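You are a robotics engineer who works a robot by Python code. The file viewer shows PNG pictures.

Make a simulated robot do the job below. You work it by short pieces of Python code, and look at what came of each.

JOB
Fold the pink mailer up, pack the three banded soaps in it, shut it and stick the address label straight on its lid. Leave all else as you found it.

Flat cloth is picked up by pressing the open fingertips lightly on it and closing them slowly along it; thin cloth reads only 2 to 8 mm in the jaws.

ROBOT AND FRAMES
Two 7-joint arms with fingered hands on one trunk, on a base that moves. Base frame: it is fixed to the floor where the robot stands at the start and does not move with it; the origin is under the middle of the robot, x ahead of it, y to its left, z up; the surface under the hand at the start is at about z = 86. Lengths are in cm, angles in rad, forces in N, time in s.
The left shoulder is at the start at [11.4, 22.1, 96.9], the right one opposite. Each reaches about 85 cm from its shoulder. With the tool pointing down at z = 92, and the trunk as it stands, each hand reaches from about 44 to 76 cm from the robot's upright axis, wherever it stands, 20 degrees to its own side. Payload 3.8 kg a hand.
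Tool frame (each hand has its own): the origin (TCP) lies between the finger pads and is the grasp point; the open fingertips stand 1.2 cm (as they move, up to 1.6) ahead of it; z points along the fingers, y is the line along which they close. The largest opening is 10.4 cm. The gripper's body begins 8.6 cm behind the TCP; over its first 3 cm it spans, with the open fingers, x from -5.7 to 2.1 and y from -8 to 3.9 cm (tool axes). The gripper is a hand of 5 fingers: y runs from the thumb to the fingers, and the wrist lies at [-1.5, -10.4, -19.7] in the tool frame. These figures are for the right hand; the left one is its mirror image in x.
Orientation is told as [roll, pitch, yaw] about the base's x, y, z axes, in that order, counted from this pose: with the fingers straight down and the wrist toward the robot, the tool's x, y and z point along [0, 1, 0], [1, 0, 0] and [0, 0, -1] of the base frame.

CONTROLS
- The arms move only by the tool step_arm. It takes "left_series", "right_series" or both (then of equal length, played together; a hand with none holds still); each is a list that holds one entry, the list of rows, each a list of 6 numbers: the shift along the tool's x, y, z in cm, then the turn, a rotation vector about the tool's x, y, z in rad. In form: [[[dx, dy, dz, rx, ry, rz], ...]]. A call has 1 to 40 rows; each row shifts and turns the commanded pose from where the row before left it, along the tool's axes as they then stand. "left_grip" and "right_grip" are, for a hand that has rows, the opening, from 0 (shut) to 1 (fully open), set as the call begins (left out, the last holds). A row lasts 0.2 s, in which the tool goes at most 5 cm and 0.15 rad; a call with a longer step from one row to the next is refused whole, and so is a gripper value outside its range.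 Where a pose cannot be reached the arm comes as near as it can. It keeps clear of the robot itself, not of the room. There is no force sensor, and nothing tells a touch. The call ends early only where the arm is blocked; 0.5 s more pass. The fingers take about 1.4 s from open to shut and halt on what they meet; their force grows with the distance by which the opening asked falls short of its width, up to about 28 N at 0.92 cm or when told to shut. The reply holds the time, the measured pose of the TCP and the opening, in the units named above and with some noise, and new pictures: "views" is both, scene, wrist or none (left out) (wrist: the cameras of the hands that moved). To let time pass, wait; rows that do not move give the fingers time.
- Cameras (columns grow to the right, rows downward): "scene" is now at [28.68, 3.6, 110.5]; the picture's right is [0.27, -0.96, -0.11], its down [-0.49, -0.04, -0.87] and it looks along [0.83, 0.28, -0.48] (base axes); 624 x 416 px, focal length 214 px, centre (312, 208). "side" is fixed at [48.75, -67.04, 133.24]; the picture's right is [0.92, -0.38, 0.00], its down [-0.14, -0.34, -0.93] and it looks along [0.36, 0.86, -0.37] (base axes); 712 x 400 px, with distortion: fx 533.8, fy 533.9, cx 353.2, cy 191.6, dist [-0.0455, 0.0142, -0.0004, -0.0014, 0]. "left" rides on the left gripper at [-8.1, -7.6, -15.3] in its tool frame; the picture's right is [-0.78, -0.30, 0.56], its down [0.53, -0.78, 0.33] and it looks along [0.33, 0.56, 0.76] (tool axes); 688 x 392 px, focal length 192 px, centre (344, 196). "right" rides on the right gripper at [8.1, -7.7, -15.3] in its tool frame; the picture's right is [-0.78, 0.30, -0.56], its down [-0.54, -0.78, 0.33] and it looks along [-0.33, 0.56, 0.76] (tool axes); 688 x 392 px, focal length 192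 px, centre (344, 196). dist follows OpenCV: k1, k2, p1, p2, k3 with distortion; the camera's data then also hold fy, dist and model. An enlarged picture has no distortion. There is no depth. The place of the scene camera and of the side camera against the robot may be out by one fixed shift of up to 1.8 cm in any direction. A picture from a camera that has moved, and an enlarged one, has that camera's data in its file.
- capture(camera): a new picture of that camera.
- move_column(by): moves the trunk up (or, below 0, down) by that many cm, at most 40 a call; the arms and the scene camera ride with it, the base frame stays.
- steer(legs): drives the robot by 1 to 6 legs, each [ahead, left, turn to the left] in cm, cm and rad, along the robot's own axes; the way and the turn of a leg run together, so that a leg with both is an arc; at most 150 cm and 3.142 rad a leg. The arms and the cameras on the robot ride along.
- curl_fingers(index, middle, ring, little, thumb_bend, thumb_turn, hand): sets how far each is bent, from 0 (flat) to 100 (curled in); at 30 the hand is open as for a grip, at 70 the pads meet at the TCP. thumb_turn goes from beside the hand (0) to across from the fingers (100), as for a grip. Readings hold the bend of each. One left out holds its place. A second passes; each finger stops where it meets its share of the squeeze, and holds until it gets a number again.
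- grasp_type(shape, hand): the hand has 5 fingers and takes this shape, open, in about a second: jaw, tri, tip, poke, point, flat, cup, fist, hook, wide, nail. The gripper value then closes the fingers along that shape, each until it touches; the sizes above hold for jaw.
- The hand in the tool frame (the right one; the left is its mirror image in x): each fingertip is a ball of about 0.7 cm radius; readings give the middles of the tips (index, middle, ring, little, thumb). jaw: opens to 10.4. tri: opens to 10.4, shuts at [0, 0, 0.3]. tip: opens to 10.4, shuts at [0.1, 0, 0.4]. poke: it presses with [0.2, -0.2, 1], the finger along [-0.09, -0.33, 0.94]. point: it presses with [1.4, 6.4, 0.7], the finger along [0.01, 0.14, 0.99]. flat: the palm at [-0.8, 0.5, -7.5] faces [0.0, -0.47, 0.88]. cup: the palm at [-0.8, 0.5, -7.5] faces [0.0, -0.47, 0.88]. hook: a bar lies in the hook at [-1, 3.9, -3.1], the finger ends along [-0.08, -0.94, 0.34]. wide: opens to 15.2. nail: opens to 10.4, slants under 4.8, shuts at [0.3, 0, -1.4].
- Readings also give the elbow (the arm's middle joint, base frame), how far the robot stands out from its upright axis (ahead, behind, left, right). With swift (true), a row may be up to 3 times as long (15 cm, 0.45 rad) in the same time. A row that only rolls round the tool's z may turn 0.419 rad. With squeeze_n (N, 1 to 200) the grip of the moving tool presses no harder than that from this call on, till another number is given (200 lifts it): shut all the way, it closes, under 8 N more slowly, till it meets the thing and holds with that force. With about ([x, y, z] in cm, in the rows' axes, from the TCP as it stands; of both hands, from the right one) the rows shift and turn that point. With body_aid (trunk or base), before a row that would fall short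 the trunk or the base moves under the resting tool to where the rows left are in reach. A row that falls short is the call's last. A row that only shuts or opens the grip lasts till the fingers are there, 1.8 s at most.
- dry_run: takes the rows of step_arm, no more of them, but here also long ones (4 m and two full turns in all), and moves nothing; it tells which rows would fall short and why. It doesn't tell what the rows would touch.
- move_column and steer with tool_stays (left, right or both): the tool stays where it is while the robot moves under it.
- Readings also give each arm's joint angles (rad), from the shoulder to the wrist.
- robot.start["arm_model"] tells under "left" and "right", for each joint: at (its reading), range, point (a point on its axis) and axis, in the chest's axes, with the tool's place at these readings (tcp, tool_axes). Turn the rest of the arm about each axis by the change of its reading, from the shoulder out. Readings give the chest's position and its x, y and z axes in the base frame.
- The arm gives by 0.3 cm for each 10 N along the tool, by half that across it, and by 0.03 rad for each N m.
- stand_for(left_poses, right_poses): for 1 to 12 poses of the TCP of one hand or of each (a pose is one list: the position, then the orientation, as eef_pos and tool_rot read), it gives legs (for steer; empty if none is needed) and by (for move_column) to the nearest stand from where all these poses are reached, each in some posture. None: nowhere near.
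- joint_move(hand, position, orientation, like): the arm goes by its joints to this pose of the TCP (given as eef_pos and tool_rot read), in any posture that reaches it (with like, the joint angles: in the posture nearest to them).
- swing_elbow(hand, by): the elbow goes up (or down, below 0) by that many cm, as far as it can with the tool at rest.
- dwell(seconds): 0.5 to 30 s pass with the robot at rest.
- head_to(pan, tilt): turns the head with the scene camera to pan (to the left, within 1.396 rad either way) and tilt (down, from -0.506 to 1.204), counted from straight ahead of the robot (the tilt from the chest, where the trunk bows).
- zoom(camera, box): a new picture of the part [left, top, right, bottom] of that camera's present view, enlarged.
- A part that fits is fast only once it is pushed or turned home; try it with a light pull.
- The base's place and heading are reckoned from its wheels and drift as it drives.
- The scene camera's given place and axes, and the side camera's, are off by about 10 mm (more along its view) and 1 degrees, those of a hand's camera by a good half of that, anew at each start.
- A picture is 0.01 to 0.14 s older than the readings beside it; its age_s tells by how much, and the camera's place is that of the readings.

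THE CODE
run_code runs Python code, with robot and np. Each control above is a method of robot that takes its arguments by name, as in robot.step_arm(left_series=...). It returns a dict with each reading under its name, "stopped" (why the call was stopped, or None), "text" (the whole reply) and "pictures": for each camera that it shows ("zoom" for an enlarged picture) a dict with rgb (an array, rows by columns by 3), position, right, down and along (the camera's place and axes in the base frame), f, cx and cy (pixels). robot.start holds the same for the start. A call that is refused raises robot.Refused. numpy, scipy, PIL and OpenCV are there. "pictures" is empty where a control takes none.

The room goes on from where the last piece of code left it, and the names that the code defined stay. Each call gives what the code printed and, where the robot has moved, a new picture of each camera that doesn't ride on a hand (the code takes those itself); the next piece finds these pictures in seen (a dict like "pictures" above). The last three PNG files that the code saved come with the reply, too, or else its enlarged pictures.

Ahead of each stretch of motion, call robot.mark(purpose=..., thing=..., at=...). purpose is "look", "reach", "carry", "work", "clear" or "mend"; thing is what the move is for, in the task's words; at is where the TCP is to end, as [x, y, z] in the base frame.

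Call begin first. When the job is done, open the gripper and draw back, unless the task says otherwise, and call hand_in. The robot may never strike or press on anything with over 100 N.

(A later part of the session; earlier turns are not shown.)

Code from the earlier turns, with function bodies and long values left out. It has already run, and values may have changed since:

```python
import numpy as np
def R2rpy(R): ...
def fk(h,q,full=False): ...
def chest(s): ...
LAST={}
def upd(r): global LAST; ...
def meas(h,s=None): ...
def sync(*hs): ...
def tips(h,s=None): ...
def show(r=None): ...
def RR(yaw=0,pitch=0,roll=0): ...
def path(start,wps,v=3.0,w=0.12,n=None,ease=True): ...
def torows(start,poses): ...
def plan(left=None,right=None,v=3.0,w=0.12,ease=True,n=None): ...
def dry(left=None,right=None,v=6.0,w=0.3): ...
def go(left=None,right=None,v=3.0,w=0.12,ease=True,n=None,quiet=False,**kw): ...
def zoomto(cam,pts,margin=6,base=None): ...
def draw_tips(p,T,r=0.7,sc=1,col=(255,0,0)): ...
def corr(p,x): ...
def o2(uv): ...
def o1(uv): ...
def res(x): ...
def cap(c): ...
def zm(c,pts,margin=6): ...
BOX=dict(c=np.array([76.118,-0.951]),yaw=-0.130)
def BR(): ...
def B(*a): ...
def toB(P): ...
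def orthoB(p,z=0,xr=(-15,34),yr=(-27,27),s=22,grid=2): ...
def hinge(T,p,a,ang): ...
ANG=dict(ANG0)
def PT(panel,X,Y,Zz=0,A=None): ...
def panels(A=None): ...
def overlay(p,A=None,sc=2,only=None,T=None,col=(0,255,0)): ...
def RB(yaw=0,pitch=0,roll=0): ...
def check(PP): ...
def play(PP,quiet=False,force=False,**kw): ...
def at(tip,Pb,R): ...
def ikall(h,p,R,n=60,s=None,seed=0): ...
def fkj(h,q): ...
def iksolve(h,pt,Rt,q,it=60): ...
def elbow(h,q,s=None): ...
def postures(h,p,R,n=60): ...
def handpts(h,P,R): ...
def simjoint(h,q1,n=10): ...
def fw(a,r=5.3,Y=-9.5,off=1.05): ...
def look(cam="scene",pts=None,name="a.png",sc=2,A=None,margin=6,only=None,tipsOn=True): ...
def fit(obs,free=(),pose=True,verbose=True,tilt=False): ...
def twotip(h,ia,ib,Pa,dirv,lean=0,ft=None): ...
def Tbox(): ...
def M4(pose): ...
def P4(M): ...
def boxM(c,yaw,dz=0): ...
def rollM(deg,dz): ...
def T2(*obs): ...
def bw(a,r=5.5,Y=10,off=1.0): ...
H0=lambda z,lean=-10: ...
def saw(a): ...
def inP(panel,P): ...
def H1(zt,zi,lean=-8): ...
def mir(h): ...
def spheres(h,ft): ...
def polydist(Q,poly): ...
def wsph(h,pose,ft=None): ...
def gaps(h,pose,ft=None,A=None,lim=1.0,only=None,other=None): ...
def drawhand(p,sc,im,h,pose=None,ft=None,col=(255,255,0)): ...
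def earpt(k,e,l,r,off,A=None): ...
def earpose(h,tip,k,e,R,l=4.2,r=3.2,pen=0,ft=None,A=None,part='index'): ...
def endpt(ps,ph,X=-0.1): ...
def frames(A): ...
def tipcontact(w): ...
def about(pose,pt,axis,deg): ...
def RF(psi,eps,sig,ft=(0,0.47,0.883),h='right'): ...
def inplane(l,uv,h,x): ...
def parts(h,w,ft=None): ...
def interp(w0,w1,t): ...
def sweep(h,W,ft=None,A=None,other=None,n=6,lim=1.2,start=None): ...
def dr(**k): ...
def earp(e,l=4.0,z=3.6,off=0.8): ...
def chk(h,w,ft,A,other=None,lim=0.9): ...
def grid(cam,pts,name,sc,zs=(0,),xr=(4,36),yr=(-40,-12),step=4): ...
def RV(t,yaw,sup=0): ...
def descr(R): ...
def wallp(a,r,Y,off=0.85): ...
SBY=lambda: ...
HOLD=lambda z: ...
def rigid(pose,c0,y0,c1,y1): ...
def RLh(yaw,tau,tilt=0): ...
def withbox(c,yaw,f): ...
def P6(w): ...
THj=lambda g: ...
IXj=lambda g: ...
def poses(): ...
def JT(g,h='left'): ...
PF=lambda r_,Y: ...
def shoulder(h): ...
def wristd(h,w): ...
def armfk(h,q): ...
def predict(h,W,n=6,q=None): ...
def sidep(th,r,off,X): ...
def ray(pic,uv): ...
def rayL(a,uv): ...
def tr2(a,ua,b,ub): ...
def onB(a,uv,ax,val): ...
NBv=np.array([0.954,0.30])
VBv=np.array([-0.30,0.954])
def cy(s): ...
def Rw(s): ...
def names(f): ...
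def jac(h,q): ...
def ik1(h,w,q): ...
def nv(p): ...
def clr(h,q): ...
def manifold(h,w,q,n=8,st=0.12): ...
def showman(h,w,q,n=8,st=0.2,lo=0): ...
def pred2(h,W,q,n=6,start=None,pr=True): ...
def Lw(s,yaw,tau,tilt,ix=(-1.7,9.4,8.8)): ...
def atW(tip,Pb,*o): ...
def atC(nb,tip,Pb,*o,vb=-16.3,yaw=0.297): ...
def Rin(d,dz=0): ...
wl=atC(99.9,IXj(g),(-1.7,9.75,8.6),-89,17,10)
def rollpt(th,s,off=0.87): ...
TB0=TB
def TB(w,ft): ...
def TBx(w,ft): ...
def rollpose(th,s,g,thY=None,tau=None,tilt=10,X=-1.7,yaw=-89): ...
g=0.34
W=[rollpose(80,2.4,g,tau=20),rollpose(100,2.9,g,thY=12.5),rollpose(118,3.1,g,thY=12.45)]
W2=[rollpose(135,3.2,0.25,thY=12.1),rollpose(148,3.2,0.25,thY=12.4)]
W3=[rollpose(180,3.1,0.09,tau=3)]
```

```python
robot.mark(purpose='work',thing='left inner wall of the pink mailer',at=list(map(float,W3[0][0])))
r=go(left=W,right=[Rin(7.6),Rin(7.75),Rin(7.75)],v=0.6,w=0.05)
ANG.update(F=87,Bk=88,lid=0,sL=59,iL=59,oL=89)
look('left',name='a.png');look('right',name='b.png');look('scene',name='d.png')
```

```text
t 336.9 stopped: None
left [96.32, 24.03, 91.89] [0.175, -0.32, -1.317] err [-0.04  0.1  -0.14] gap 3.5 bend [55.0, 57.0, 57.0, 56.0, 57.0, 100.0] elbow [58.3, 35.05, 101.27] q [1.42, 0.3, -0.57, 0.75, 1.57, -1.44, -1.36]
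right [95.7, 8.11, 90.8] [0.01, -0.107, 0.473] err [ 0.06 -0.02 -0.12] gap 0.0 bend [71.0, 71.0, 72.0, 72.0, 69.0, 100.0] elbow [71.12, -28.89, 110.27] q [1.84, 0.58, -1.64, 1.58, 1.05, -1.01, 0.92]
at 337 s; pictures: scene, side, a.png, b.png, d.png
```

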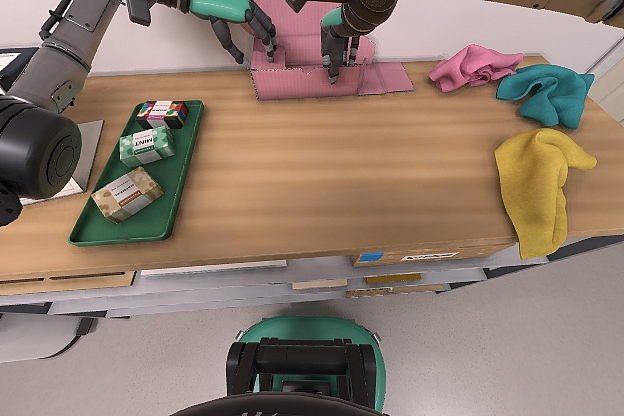

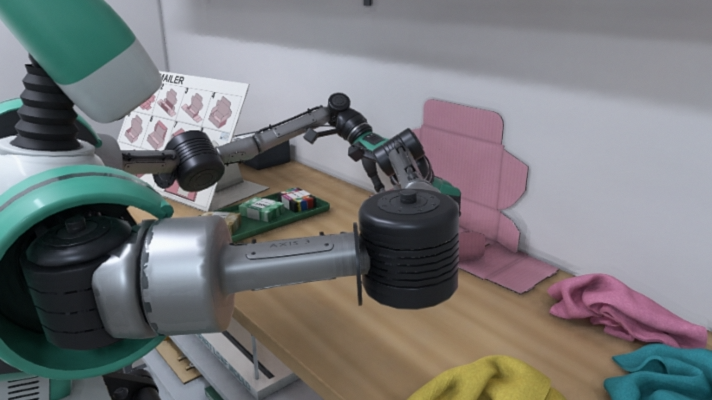

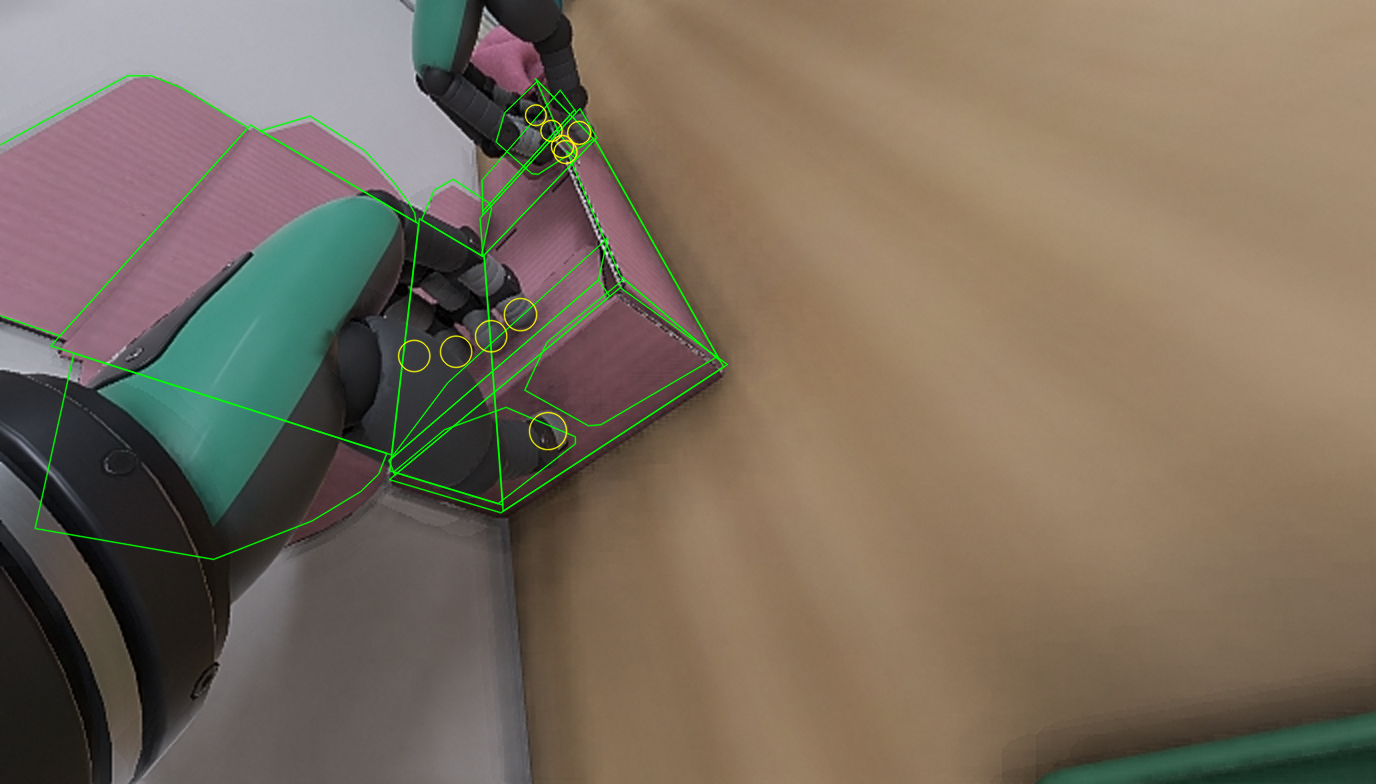

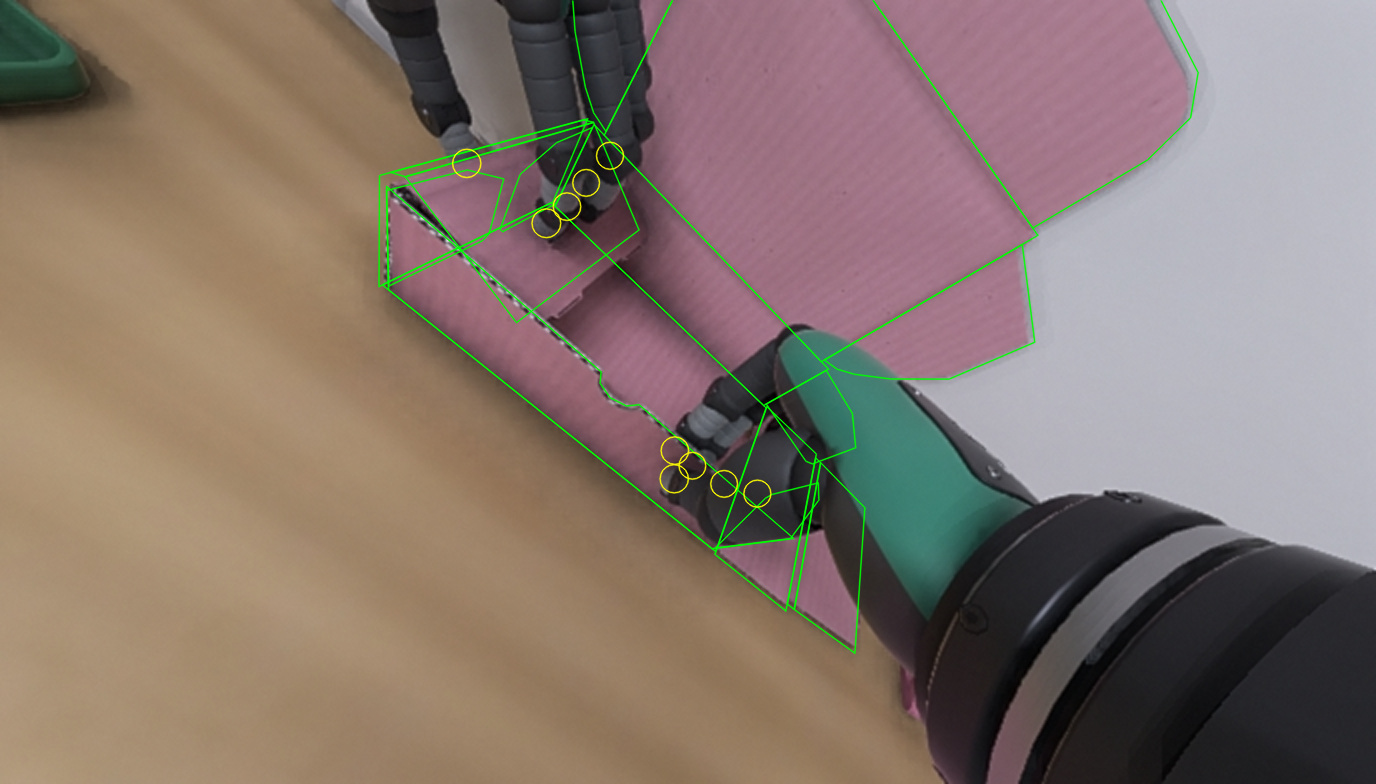

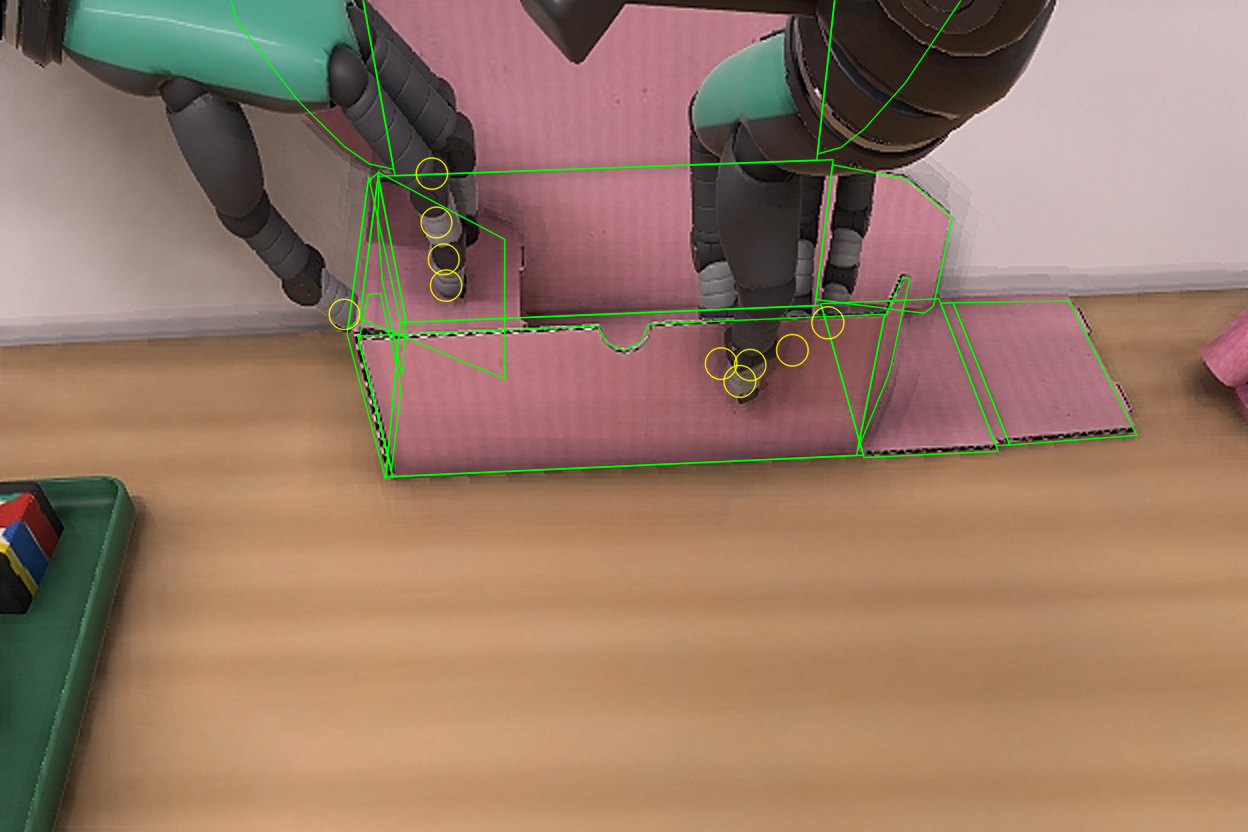

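```python
g=0.25
wa=rollpose(133,3.2,g,tau=11);wb=rollpose(148,3.3,g,tau=6)
r=go(left=[wa,wb],right=[Rin(7.85),Rin(7.9)],v=0.7,w=0.07,left_grip=g)
ANG.update(F=89,sL=74,iL=74,oL=90)
pts=np.array([B(np.array(p)) for p in [(-8,14,0),(-8,14,9),(7,14,9),(7,3,9),(-8,3,9),(-8,3,0)]])
look('left',pts,name='a.png',sc=1.5,only=[],tipsOn=False);look('right',pts,name='b.png',sc=1.5,only=['iL','base']);look('scene',pts,name='d.png',sc=1.5,only=[],tipsOn=False)
```

```text
133 tau 11 [[-1.7, 7.8, 5.0], [-0.0, 7.8, 5.3], [1.5, 7.8, 6.0], [-1.1, 11.9, 4.4]]
148 tau 6 [[-1.7, 8.2, 4.1], [-0.0, 8.3, 4.4], [1.5, 8.2, 5.1], [-1.1, 12.3, 3.9]]
t 338.3 stopped: None
left [96.18, 24.0, 90.93] [0.174, -0.103, -1.28] err [-0.04 -0.06  0.12] gap 3.13 bend [58.0, 58.0, 61.0, 60.0, 60.0, 100.0] elbow [58.42, 34.56, 101.95] q [1.46, 0.29, -0.68, 0.82, 1.42, -1.44, -1.24]
right [95.66, 8.05, 90.74] [0.008, -0.108, 0.476] err [-0.12 -0.13 -0.18] gap 0.0 bend [71.0, 71.0, 72.0, 72.0, 69.0, 100.0] elbow [70.99, -28.87, 110.27] q [1.84, 0.58, -1.63, 1.57, 1.05, -1.0, 0.91]
at 338 s; pictures: scene, side, a.png, b.png, d.png
```

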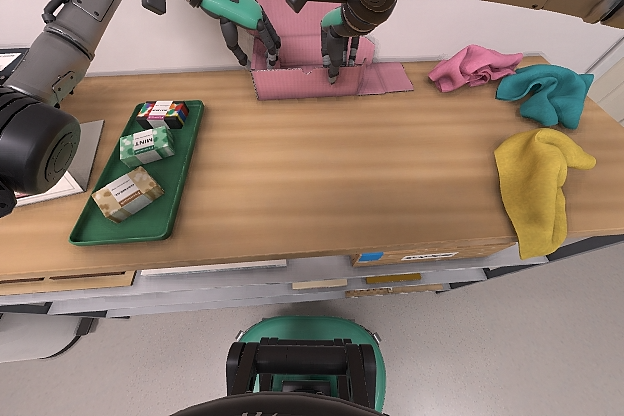

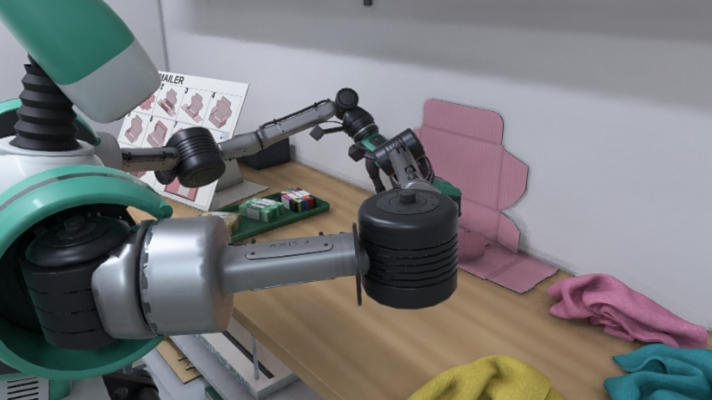

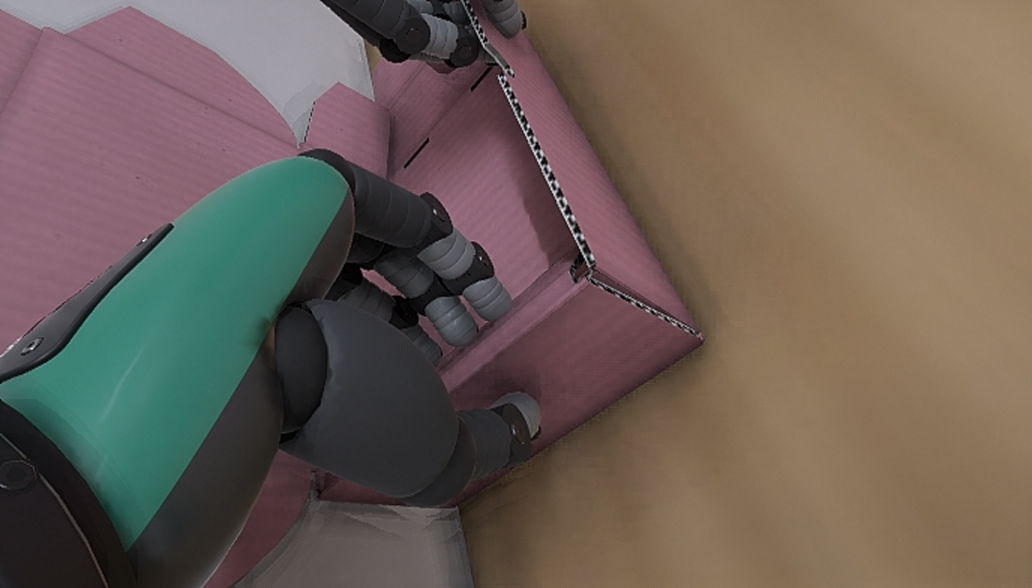

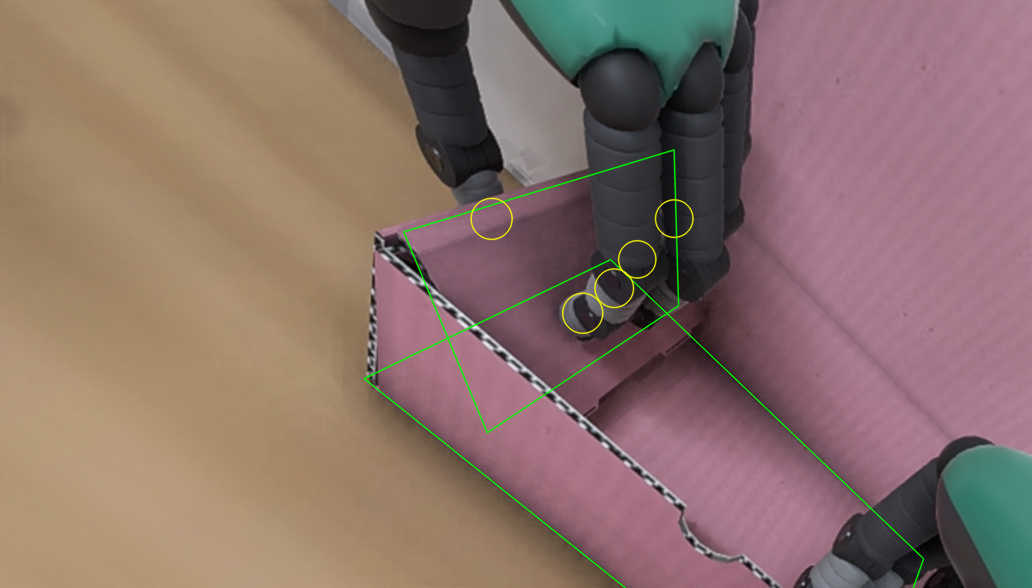

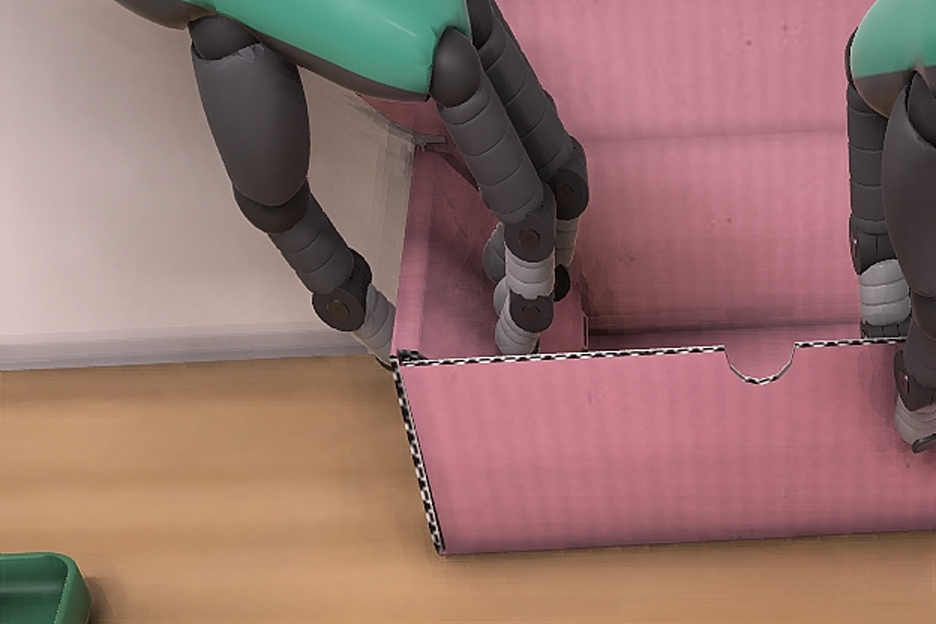

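```python
print(np.round(TBx(meas('left'),LAST['left_fingertips']),2).tolist())
print([onB('b',(597,398),0,-2.3),onB('b',(662,351),0,2.3)])
pts=np.array([B(np.array(p)) for p in [(0,12,0),(0,12,7),(7,12,7),(7,4,7),(0,4,7),(0,4,0)]])
look('right',pts,name='b.png',sc=2,only=[],tipsOn=False,margin=2);look('scene',pts,name='d.png',sc=2,only=[],tipsOn=False,margin=2)
pts=np.array([B(np.array(p)) for p in [(-8,12,4),(-8,12,7),(-3,12,7),(-3,7,7),(-8,7,7),(-8,7,4)]])
look('left',pts,name='a.png',sc=2,only=[],tipsOn=False,margin=2)
```

```text
[[-1.78, 7.89, 4.3], [-0.13, 7.94, 4.69], [1.36, 8.22, 5.21], [2.77, 8.2, 6.68], [-1.2, 12.11, 4.1]]
[array([-2.3 ,  5.94,  1.99]), array([2.3 , 5.95, 1.83])]
at 338 s; pictures: b.png, d.png, a.png
```

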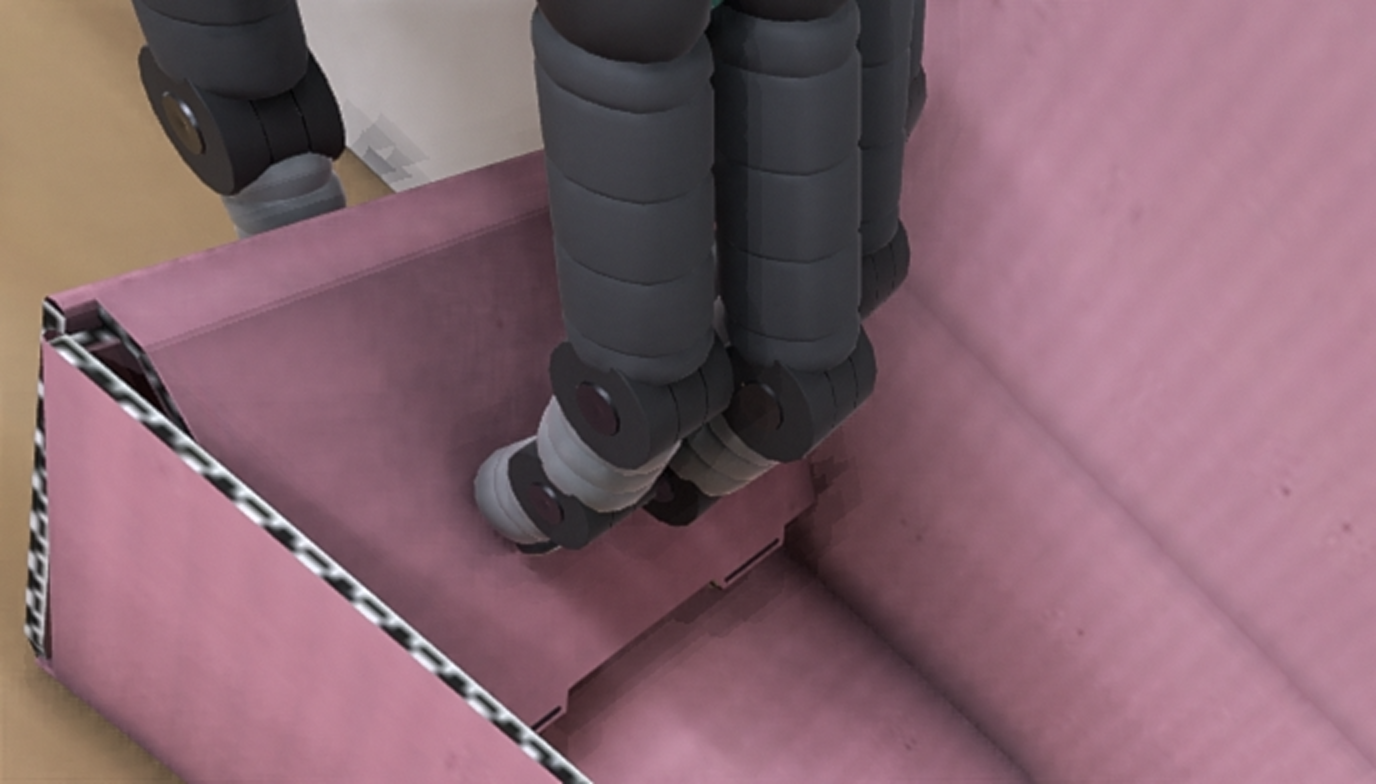

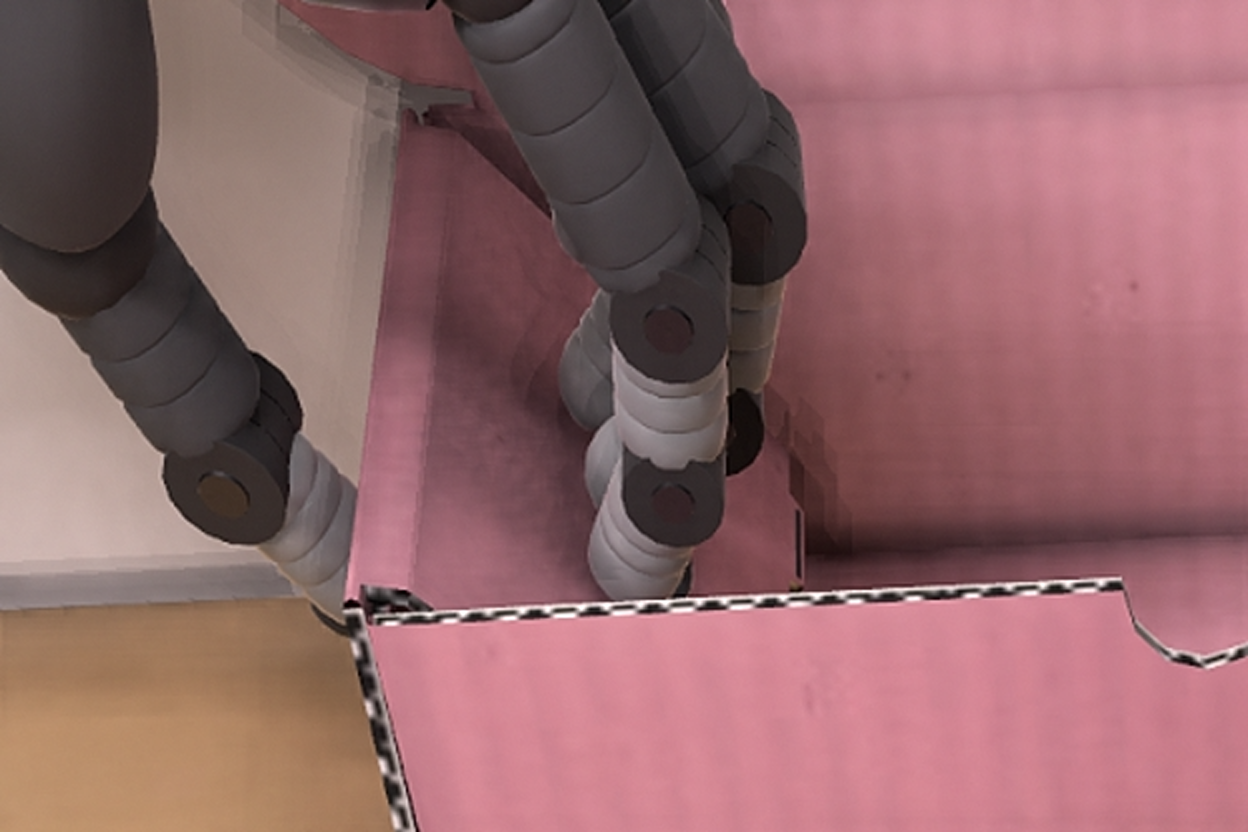

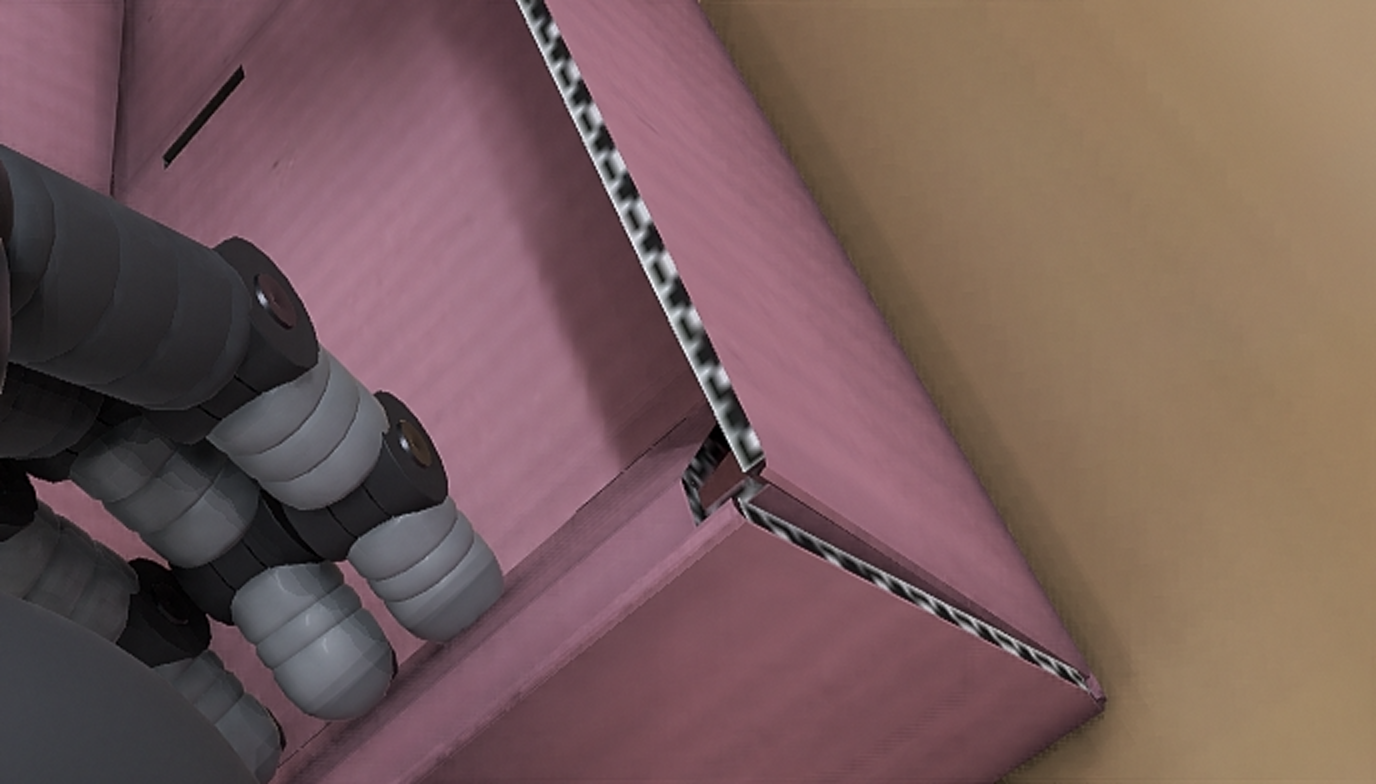

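```python
def pinchL(g,thY,z,tau=4,tilt=8,X=-1.1,yaw=-89): return at(THj(g),np.array([X,thY,z]),RLh(yaw,tau,tilt))
g=0.16
r=go(left=[pinchL(g,12.4,3.55)],n=2,ease=False,left_grip=g,quiet=True)
print(np.round(TBx(meas('left'),LAST['left_fingertips']),2).tolist(),LAST['left_finger_gap'])
g=0.06
r=go(left=[pinchL(g,12.2,3.4)],n=2,ease=False,left_grip=g)
print(np.round(TBx(meas('left'),LAST['left_fingertips']),2).tolist(),LAST['left_finger_gap'])
ANG.update(sL=88,iL=88,oL=90)
pts=np.array([B(np.array(p)) for p in [(-8,14,0),(-8,14,9),(7,14,9),(7,3,9),(-8,3,9),(-8,3,0)]])
look('left',pts,name='a.png',sc=1.5,only=[],tipsOn=False);look('right',pts,name='b.png',sc=2,only=[],tipsOn=False,margin=2);look('scene',pts,name='d.png',sc=1.5,only=[],tipsOn=False)
```

```text
[[-1.68, 8.56, 3.73], [0.08, 8.56, 4.08], [1.56, 8.91, 4.56], [2.93, 8.87, 6.03], [-1.1, 12.26, 3.83]] 2.96
t 340.1 stopped: None
left [95.92, 24.7, 90.11] [0.137, -0.069, -1.268] err [-0.08 -0.22 -0.09] gap 2.41 bend [60.0, 61.0, 62.0, 63.0, 63.0, 100.0] elbow [58.99, 34.1, 102.51] q [1.48, 0.28, -0.7, 0.76, 1.41, -1.47, -1.24]
right [95.84, 8.17, 90.91] [0.01, -0.108, 0.476] err [ 0.06 -0.01 -0.01] gap 0.0 bend [71.0, 71.0, 72.0, 72.0, 69.0, 100.0] elbow [70.75, -28.37, 110.28] q [1.84, 0.58, -1.63, 1.57, 1.05, -1.0, 0.91]
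[[-1.78, 8.91, 3.3], [-0.12, 8.96, 3.71], [1.42, 9.24, 4.23], [2.85, 9.33, 5.61], [-1.28, 12.1, 3.47]] 2.41
at 340 s; pictures: scene, side, a.png, b.png, d.png
```

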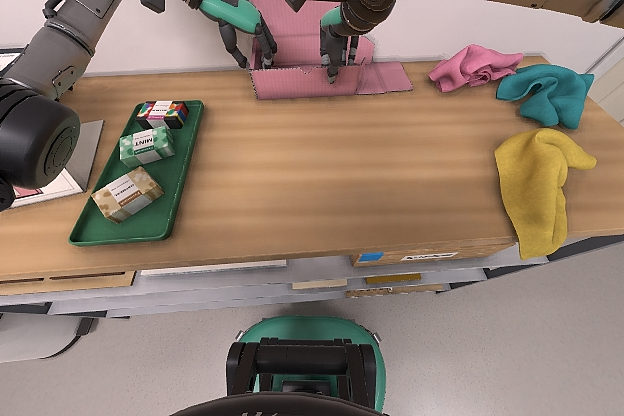

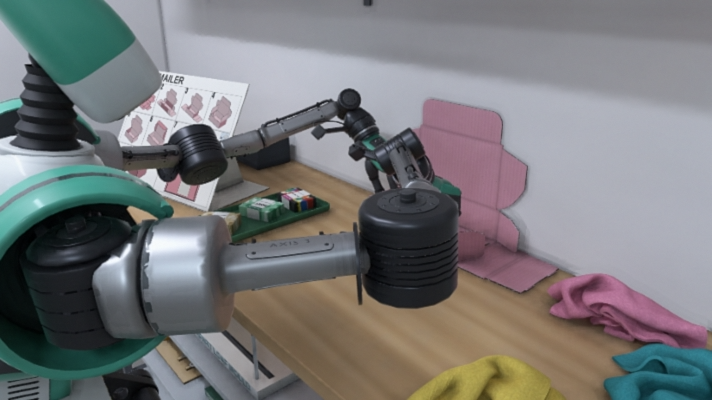

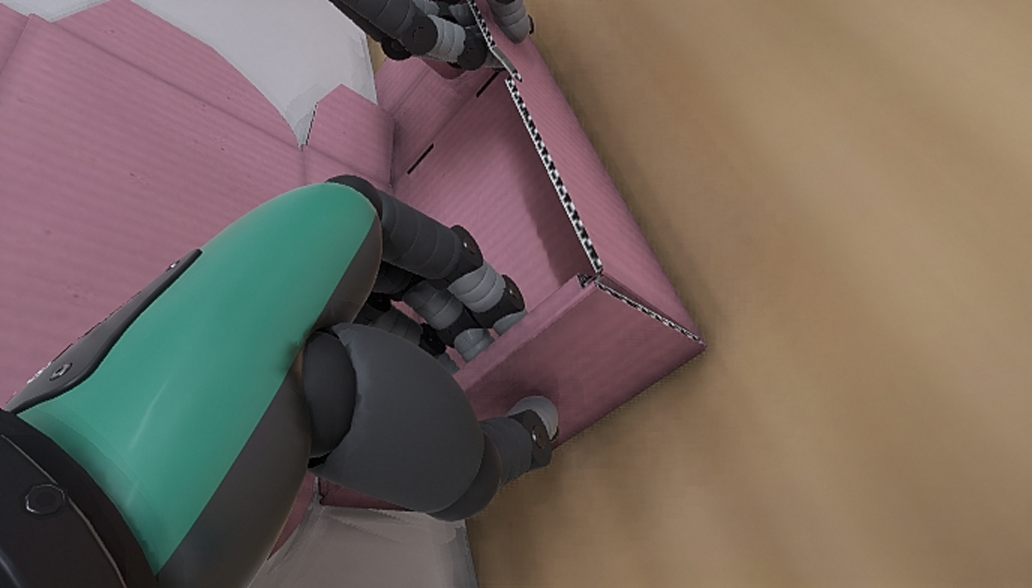

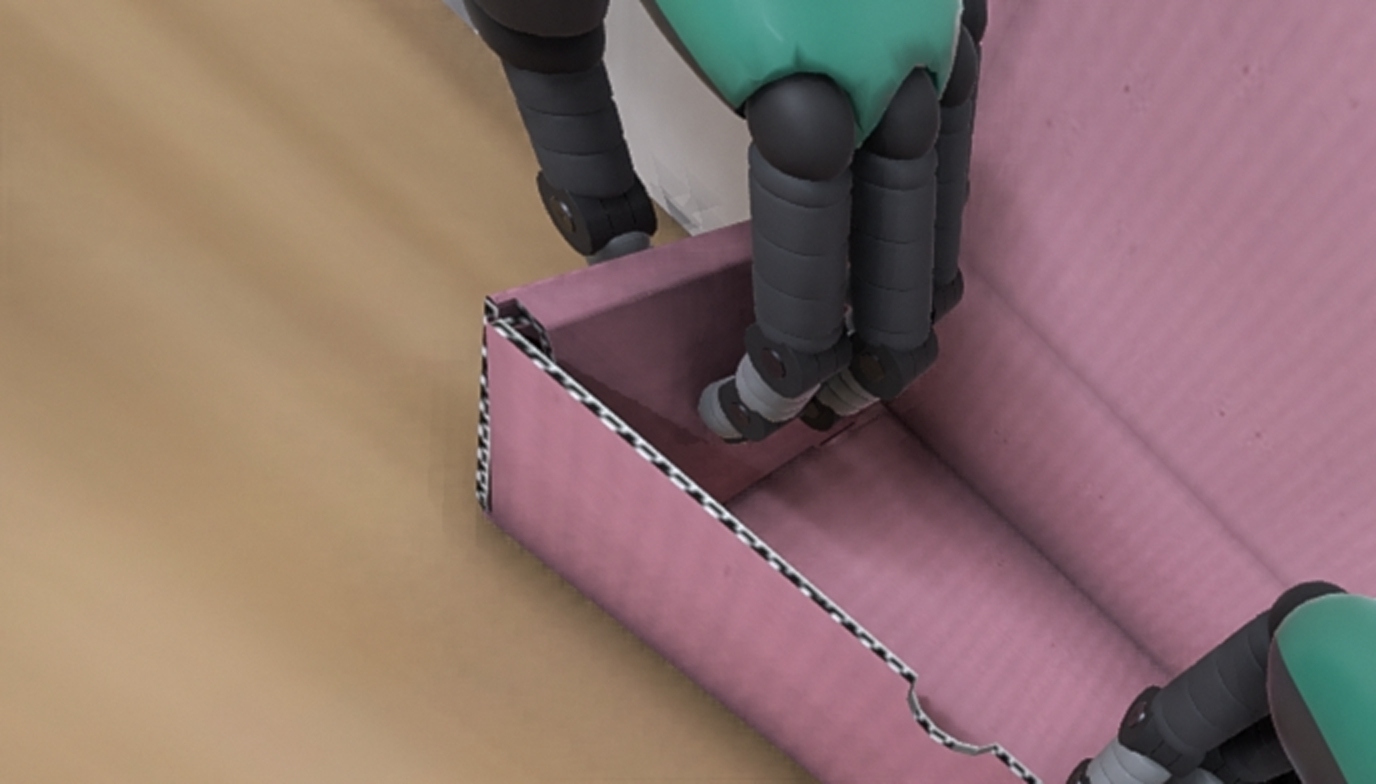

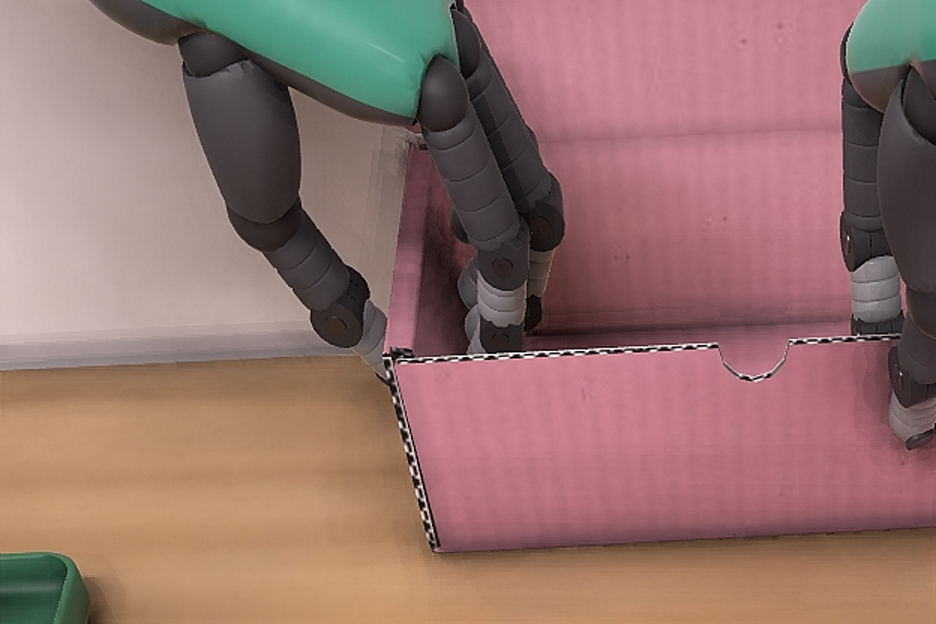

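```python
r=robot.capture(camera='right');print(r['left_finger_gap'],r['left_bend'],r['text'][:300])
pts=np.array([B(np.array(p)) for p in [(-1,11,0),(-1,11,2),(6.5,11,2),(6.5,6,2),(-1,6,2),(-1,6,0)]])
look('right',pts,name='b.png',sc=2,only=[],tipsOn=False,margin=1)
pts=np.array([B(np.array(p)) for p in [(-7.5,12,5),(-7.5,12,7),(-5,12,7),(-5,9,7),(-7.5,9,7),(-7.5,9,5)]])
look('left',pts,name='a.png',sc=1.5,only=[],tipsOn=False,margin=1)
look('right',pts,name='c.png',sc=1.5,only=[],tipsOn=False,margin=1)
```

```text
Traceback (most recent call last):
  File "code204", line 2, in <module>
    r=robot.capture(camera='right');print(r['left_finger_gap'],r['left_bend'],r['text'][:300])
                                          ~^^^^^^^^^^^^^^^^^^^
KeyError: 'left_finger_gap'
at 340 s; pictures: none, as the robot has not moved
```

```python
pts=np.array([B(np.array(p)) for p in [(-1,11,0),(-1,11,2),(6.5,11,2),(6.5,6,2),(-1,6,2),(-1,6,0)]])
look('right',pts,name='b.png',sc=2,only=[],tipsOn=False,margin=1)
pts=np.array([B(np.array(p)) for p in [(-7.5,12,5),(-7.5,12,7),(-5,12,7),(-5,9,7),(-7.5,9,7),(-7.5,9,5)]])
look('left',pts,name='a.png',sc=1.5,only=[],tipsOn=False,margin=1)
look('right',pts,name='c.png',sc=1.5,only=[],tipsOn=False,margin=1)
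print(LAST['text'][:900])
```

```text
time: 340.1
left_eef_pos: [95.92, 24.7, 90.11]
left_tool_rot: [0.137, -0.069, -1.268]
left_finger_gap: 2.41
left_shape: jaw
left_bend: [60.0, 61.0, 62.0, 63.0, 63.0, 100.0]
left_fingertips: [[-0.59, 2.03, 0.44], [1.11, 2.02, 0.26], [2.71, 1.79, -0.06], [4.32, 1.81, -1.23], [-0.02, -1.14, 0.13]]
left_joint angles: [1.484, 0.278, -0.698, 0.756, 1.41, -1.468, -1.243]
left_elbow: [58.99, 34.1, 102.51]
right_eef_pos: [95.84, 8.17, 90.91]
right_tool_rot: [0.01, -0.108, 0.476]
right_finger_gap: 0.0
right_shape: wide
right_bend: [71.0, 71.0, 72.0, 72.0, 69.0, 100.0]
right_fingertips: [[0.57, 0.46, 0.21], [-1.24, 0.28, 0.36], [-2.74, 0.13, -0.11], [-4.19, 0.14, -1.13], [-0.07, -0.87, 0.26]]
right_joint angles: [1.84, 0.578, -1.634, 1.567, 1.054, -1.004, 0.908]
right_elbow: [70.75, -28.37, 110.28]
left joints allow a turn about the tool's z of: [0.175, -3.142]
trunk travel left (down, up): [-17.3,
at 340 s; pictures: b.png, a.png, c.png
```

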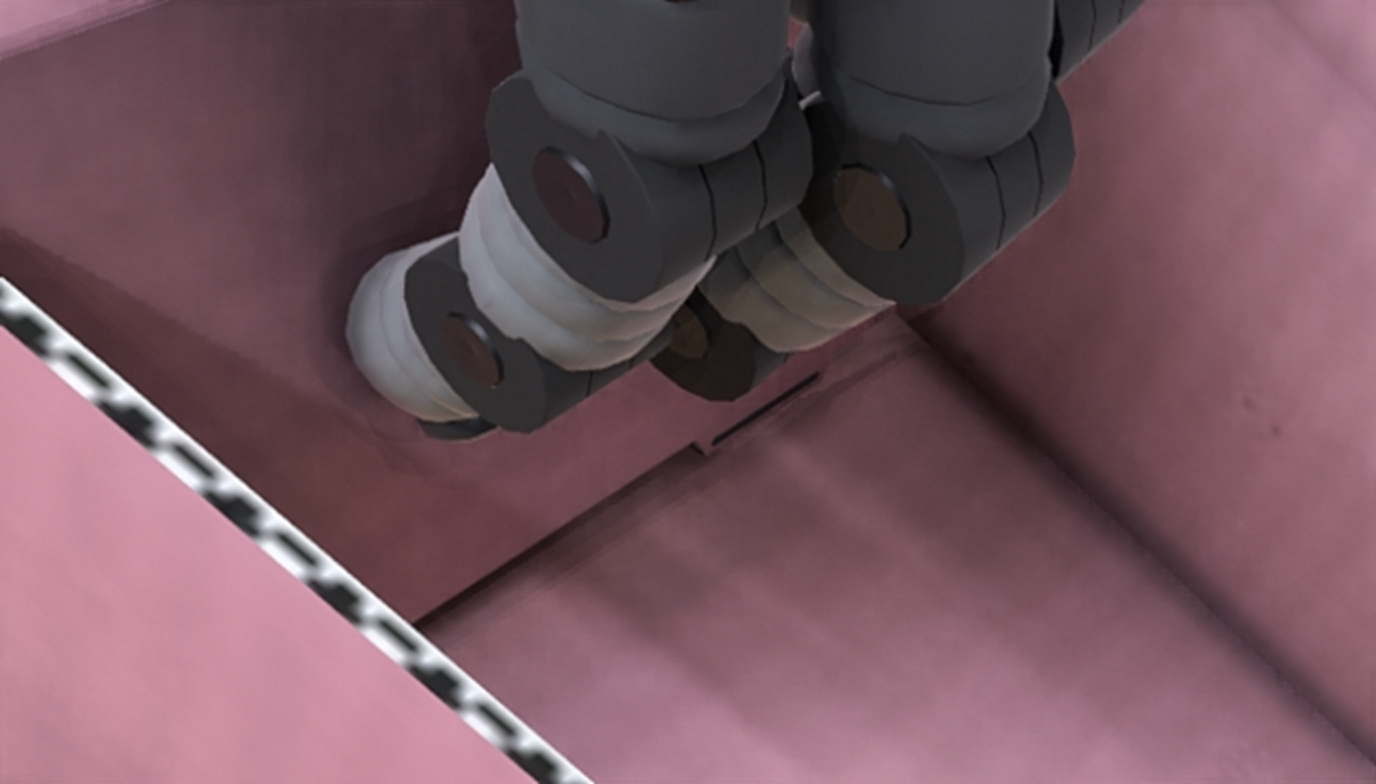

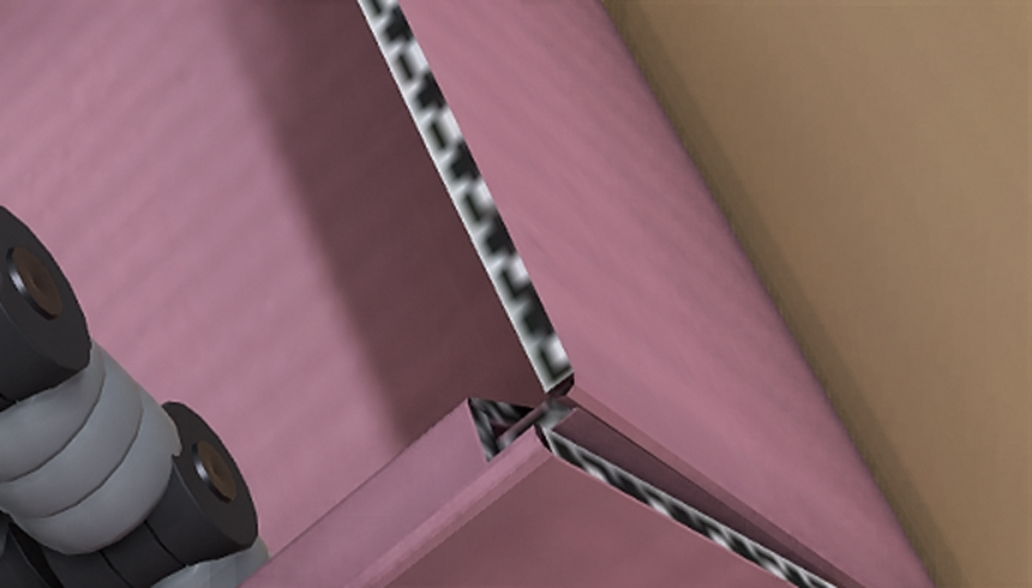

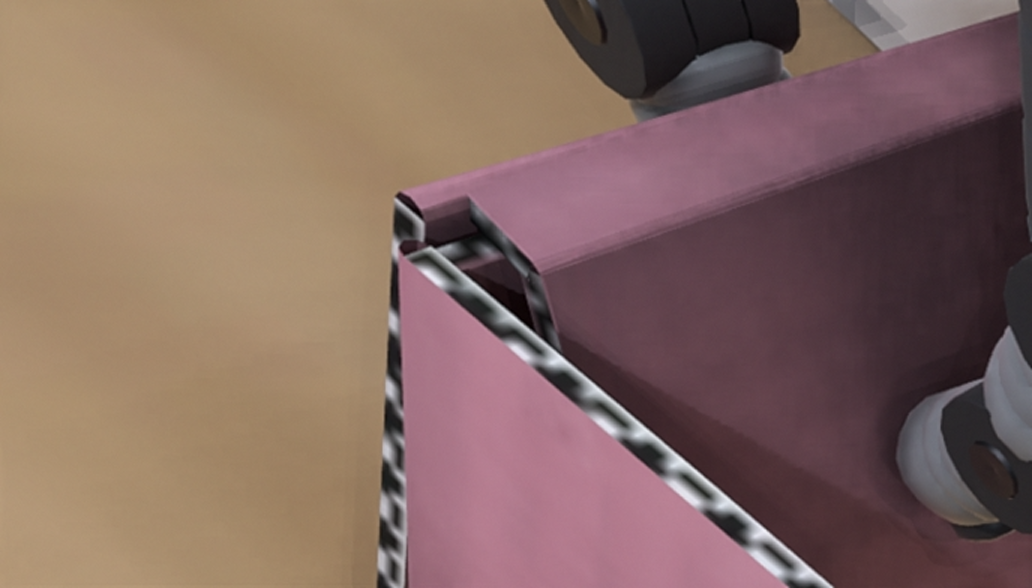

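```python
w=at(np.array([0,-1.05,0.2]),np.array([-1.1,12.25,3.5]),RLh(-89,12,8))
r=go(left=[w],n=4,ease=False,left_grip=0)
print(np.round(TBx(meas('left'),LAST['left_fingertips']),2).tolist(),LAST['left_finger_gap'],LAST['left_fingertips'])
print([l for l in LAST['text'].split('\n') if 'click' in l.lower() or 'sound' in l.lower() or 'hear' in l.lower()])
pts=np.array([B(np.array(p)) for p in [(-8,14,0),(-8,14,9),(7,14,9),(7,3,9),(-8,3,9),(-8,3,0)]])
look('left',pts,name='a.png',sc=1.5,only=[],tipsOn=False);look('right',pts,name='b.png',sc=2,only=[],tipsOn=False,margin=2);look('scene',pts,name='d.png',sc=1.5,only=[],tipsOn=False)
```

```text
t 341.4 stopped: None
left [95.95, 24.97, 90.28] [0.139, -0.21, -1.289] err [-0.01 -0.04 -0.06] gap 1.88 bend [61.0, 61.0, 62.0, 66.0, 65.0, 100.0] elbow [58.62, 34.86, 101.46] q [1.44, 0.29, -0.62, 0.74, 1.49, -1.46, -1.32]
right [95.87, 8.19, 90.9] [0.01, -0.109, 0.478] err [ 0.09  0.01 -0.02] gap 0.0 bend [71.0, 71.0, 72.0, 72.0, 69.0, 100.0] elbow [70.75, -28.37, 110.28] q [1.84, 0.58, -1.63, 1.57, 1.05, -1.0, 0.91]
[[-1.65, 9.33, 3.75], [-0.03, 9.48, 3.92], [1.47, 9.64, 4.57], [2.8, 10.04, 5.87], [-1.19, 12.02, 3.61]] 1.88 [[-0.53, 1.84, 0.43], [1.1, 1.71, 0.45], [2.68, 1.67, -0.01], [4.18, 1.53, -1.17], [-0.04, -0.83, 0.06]]
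[]
at 341 s; pictures: scene, side, a.png, b.png, d.png
```

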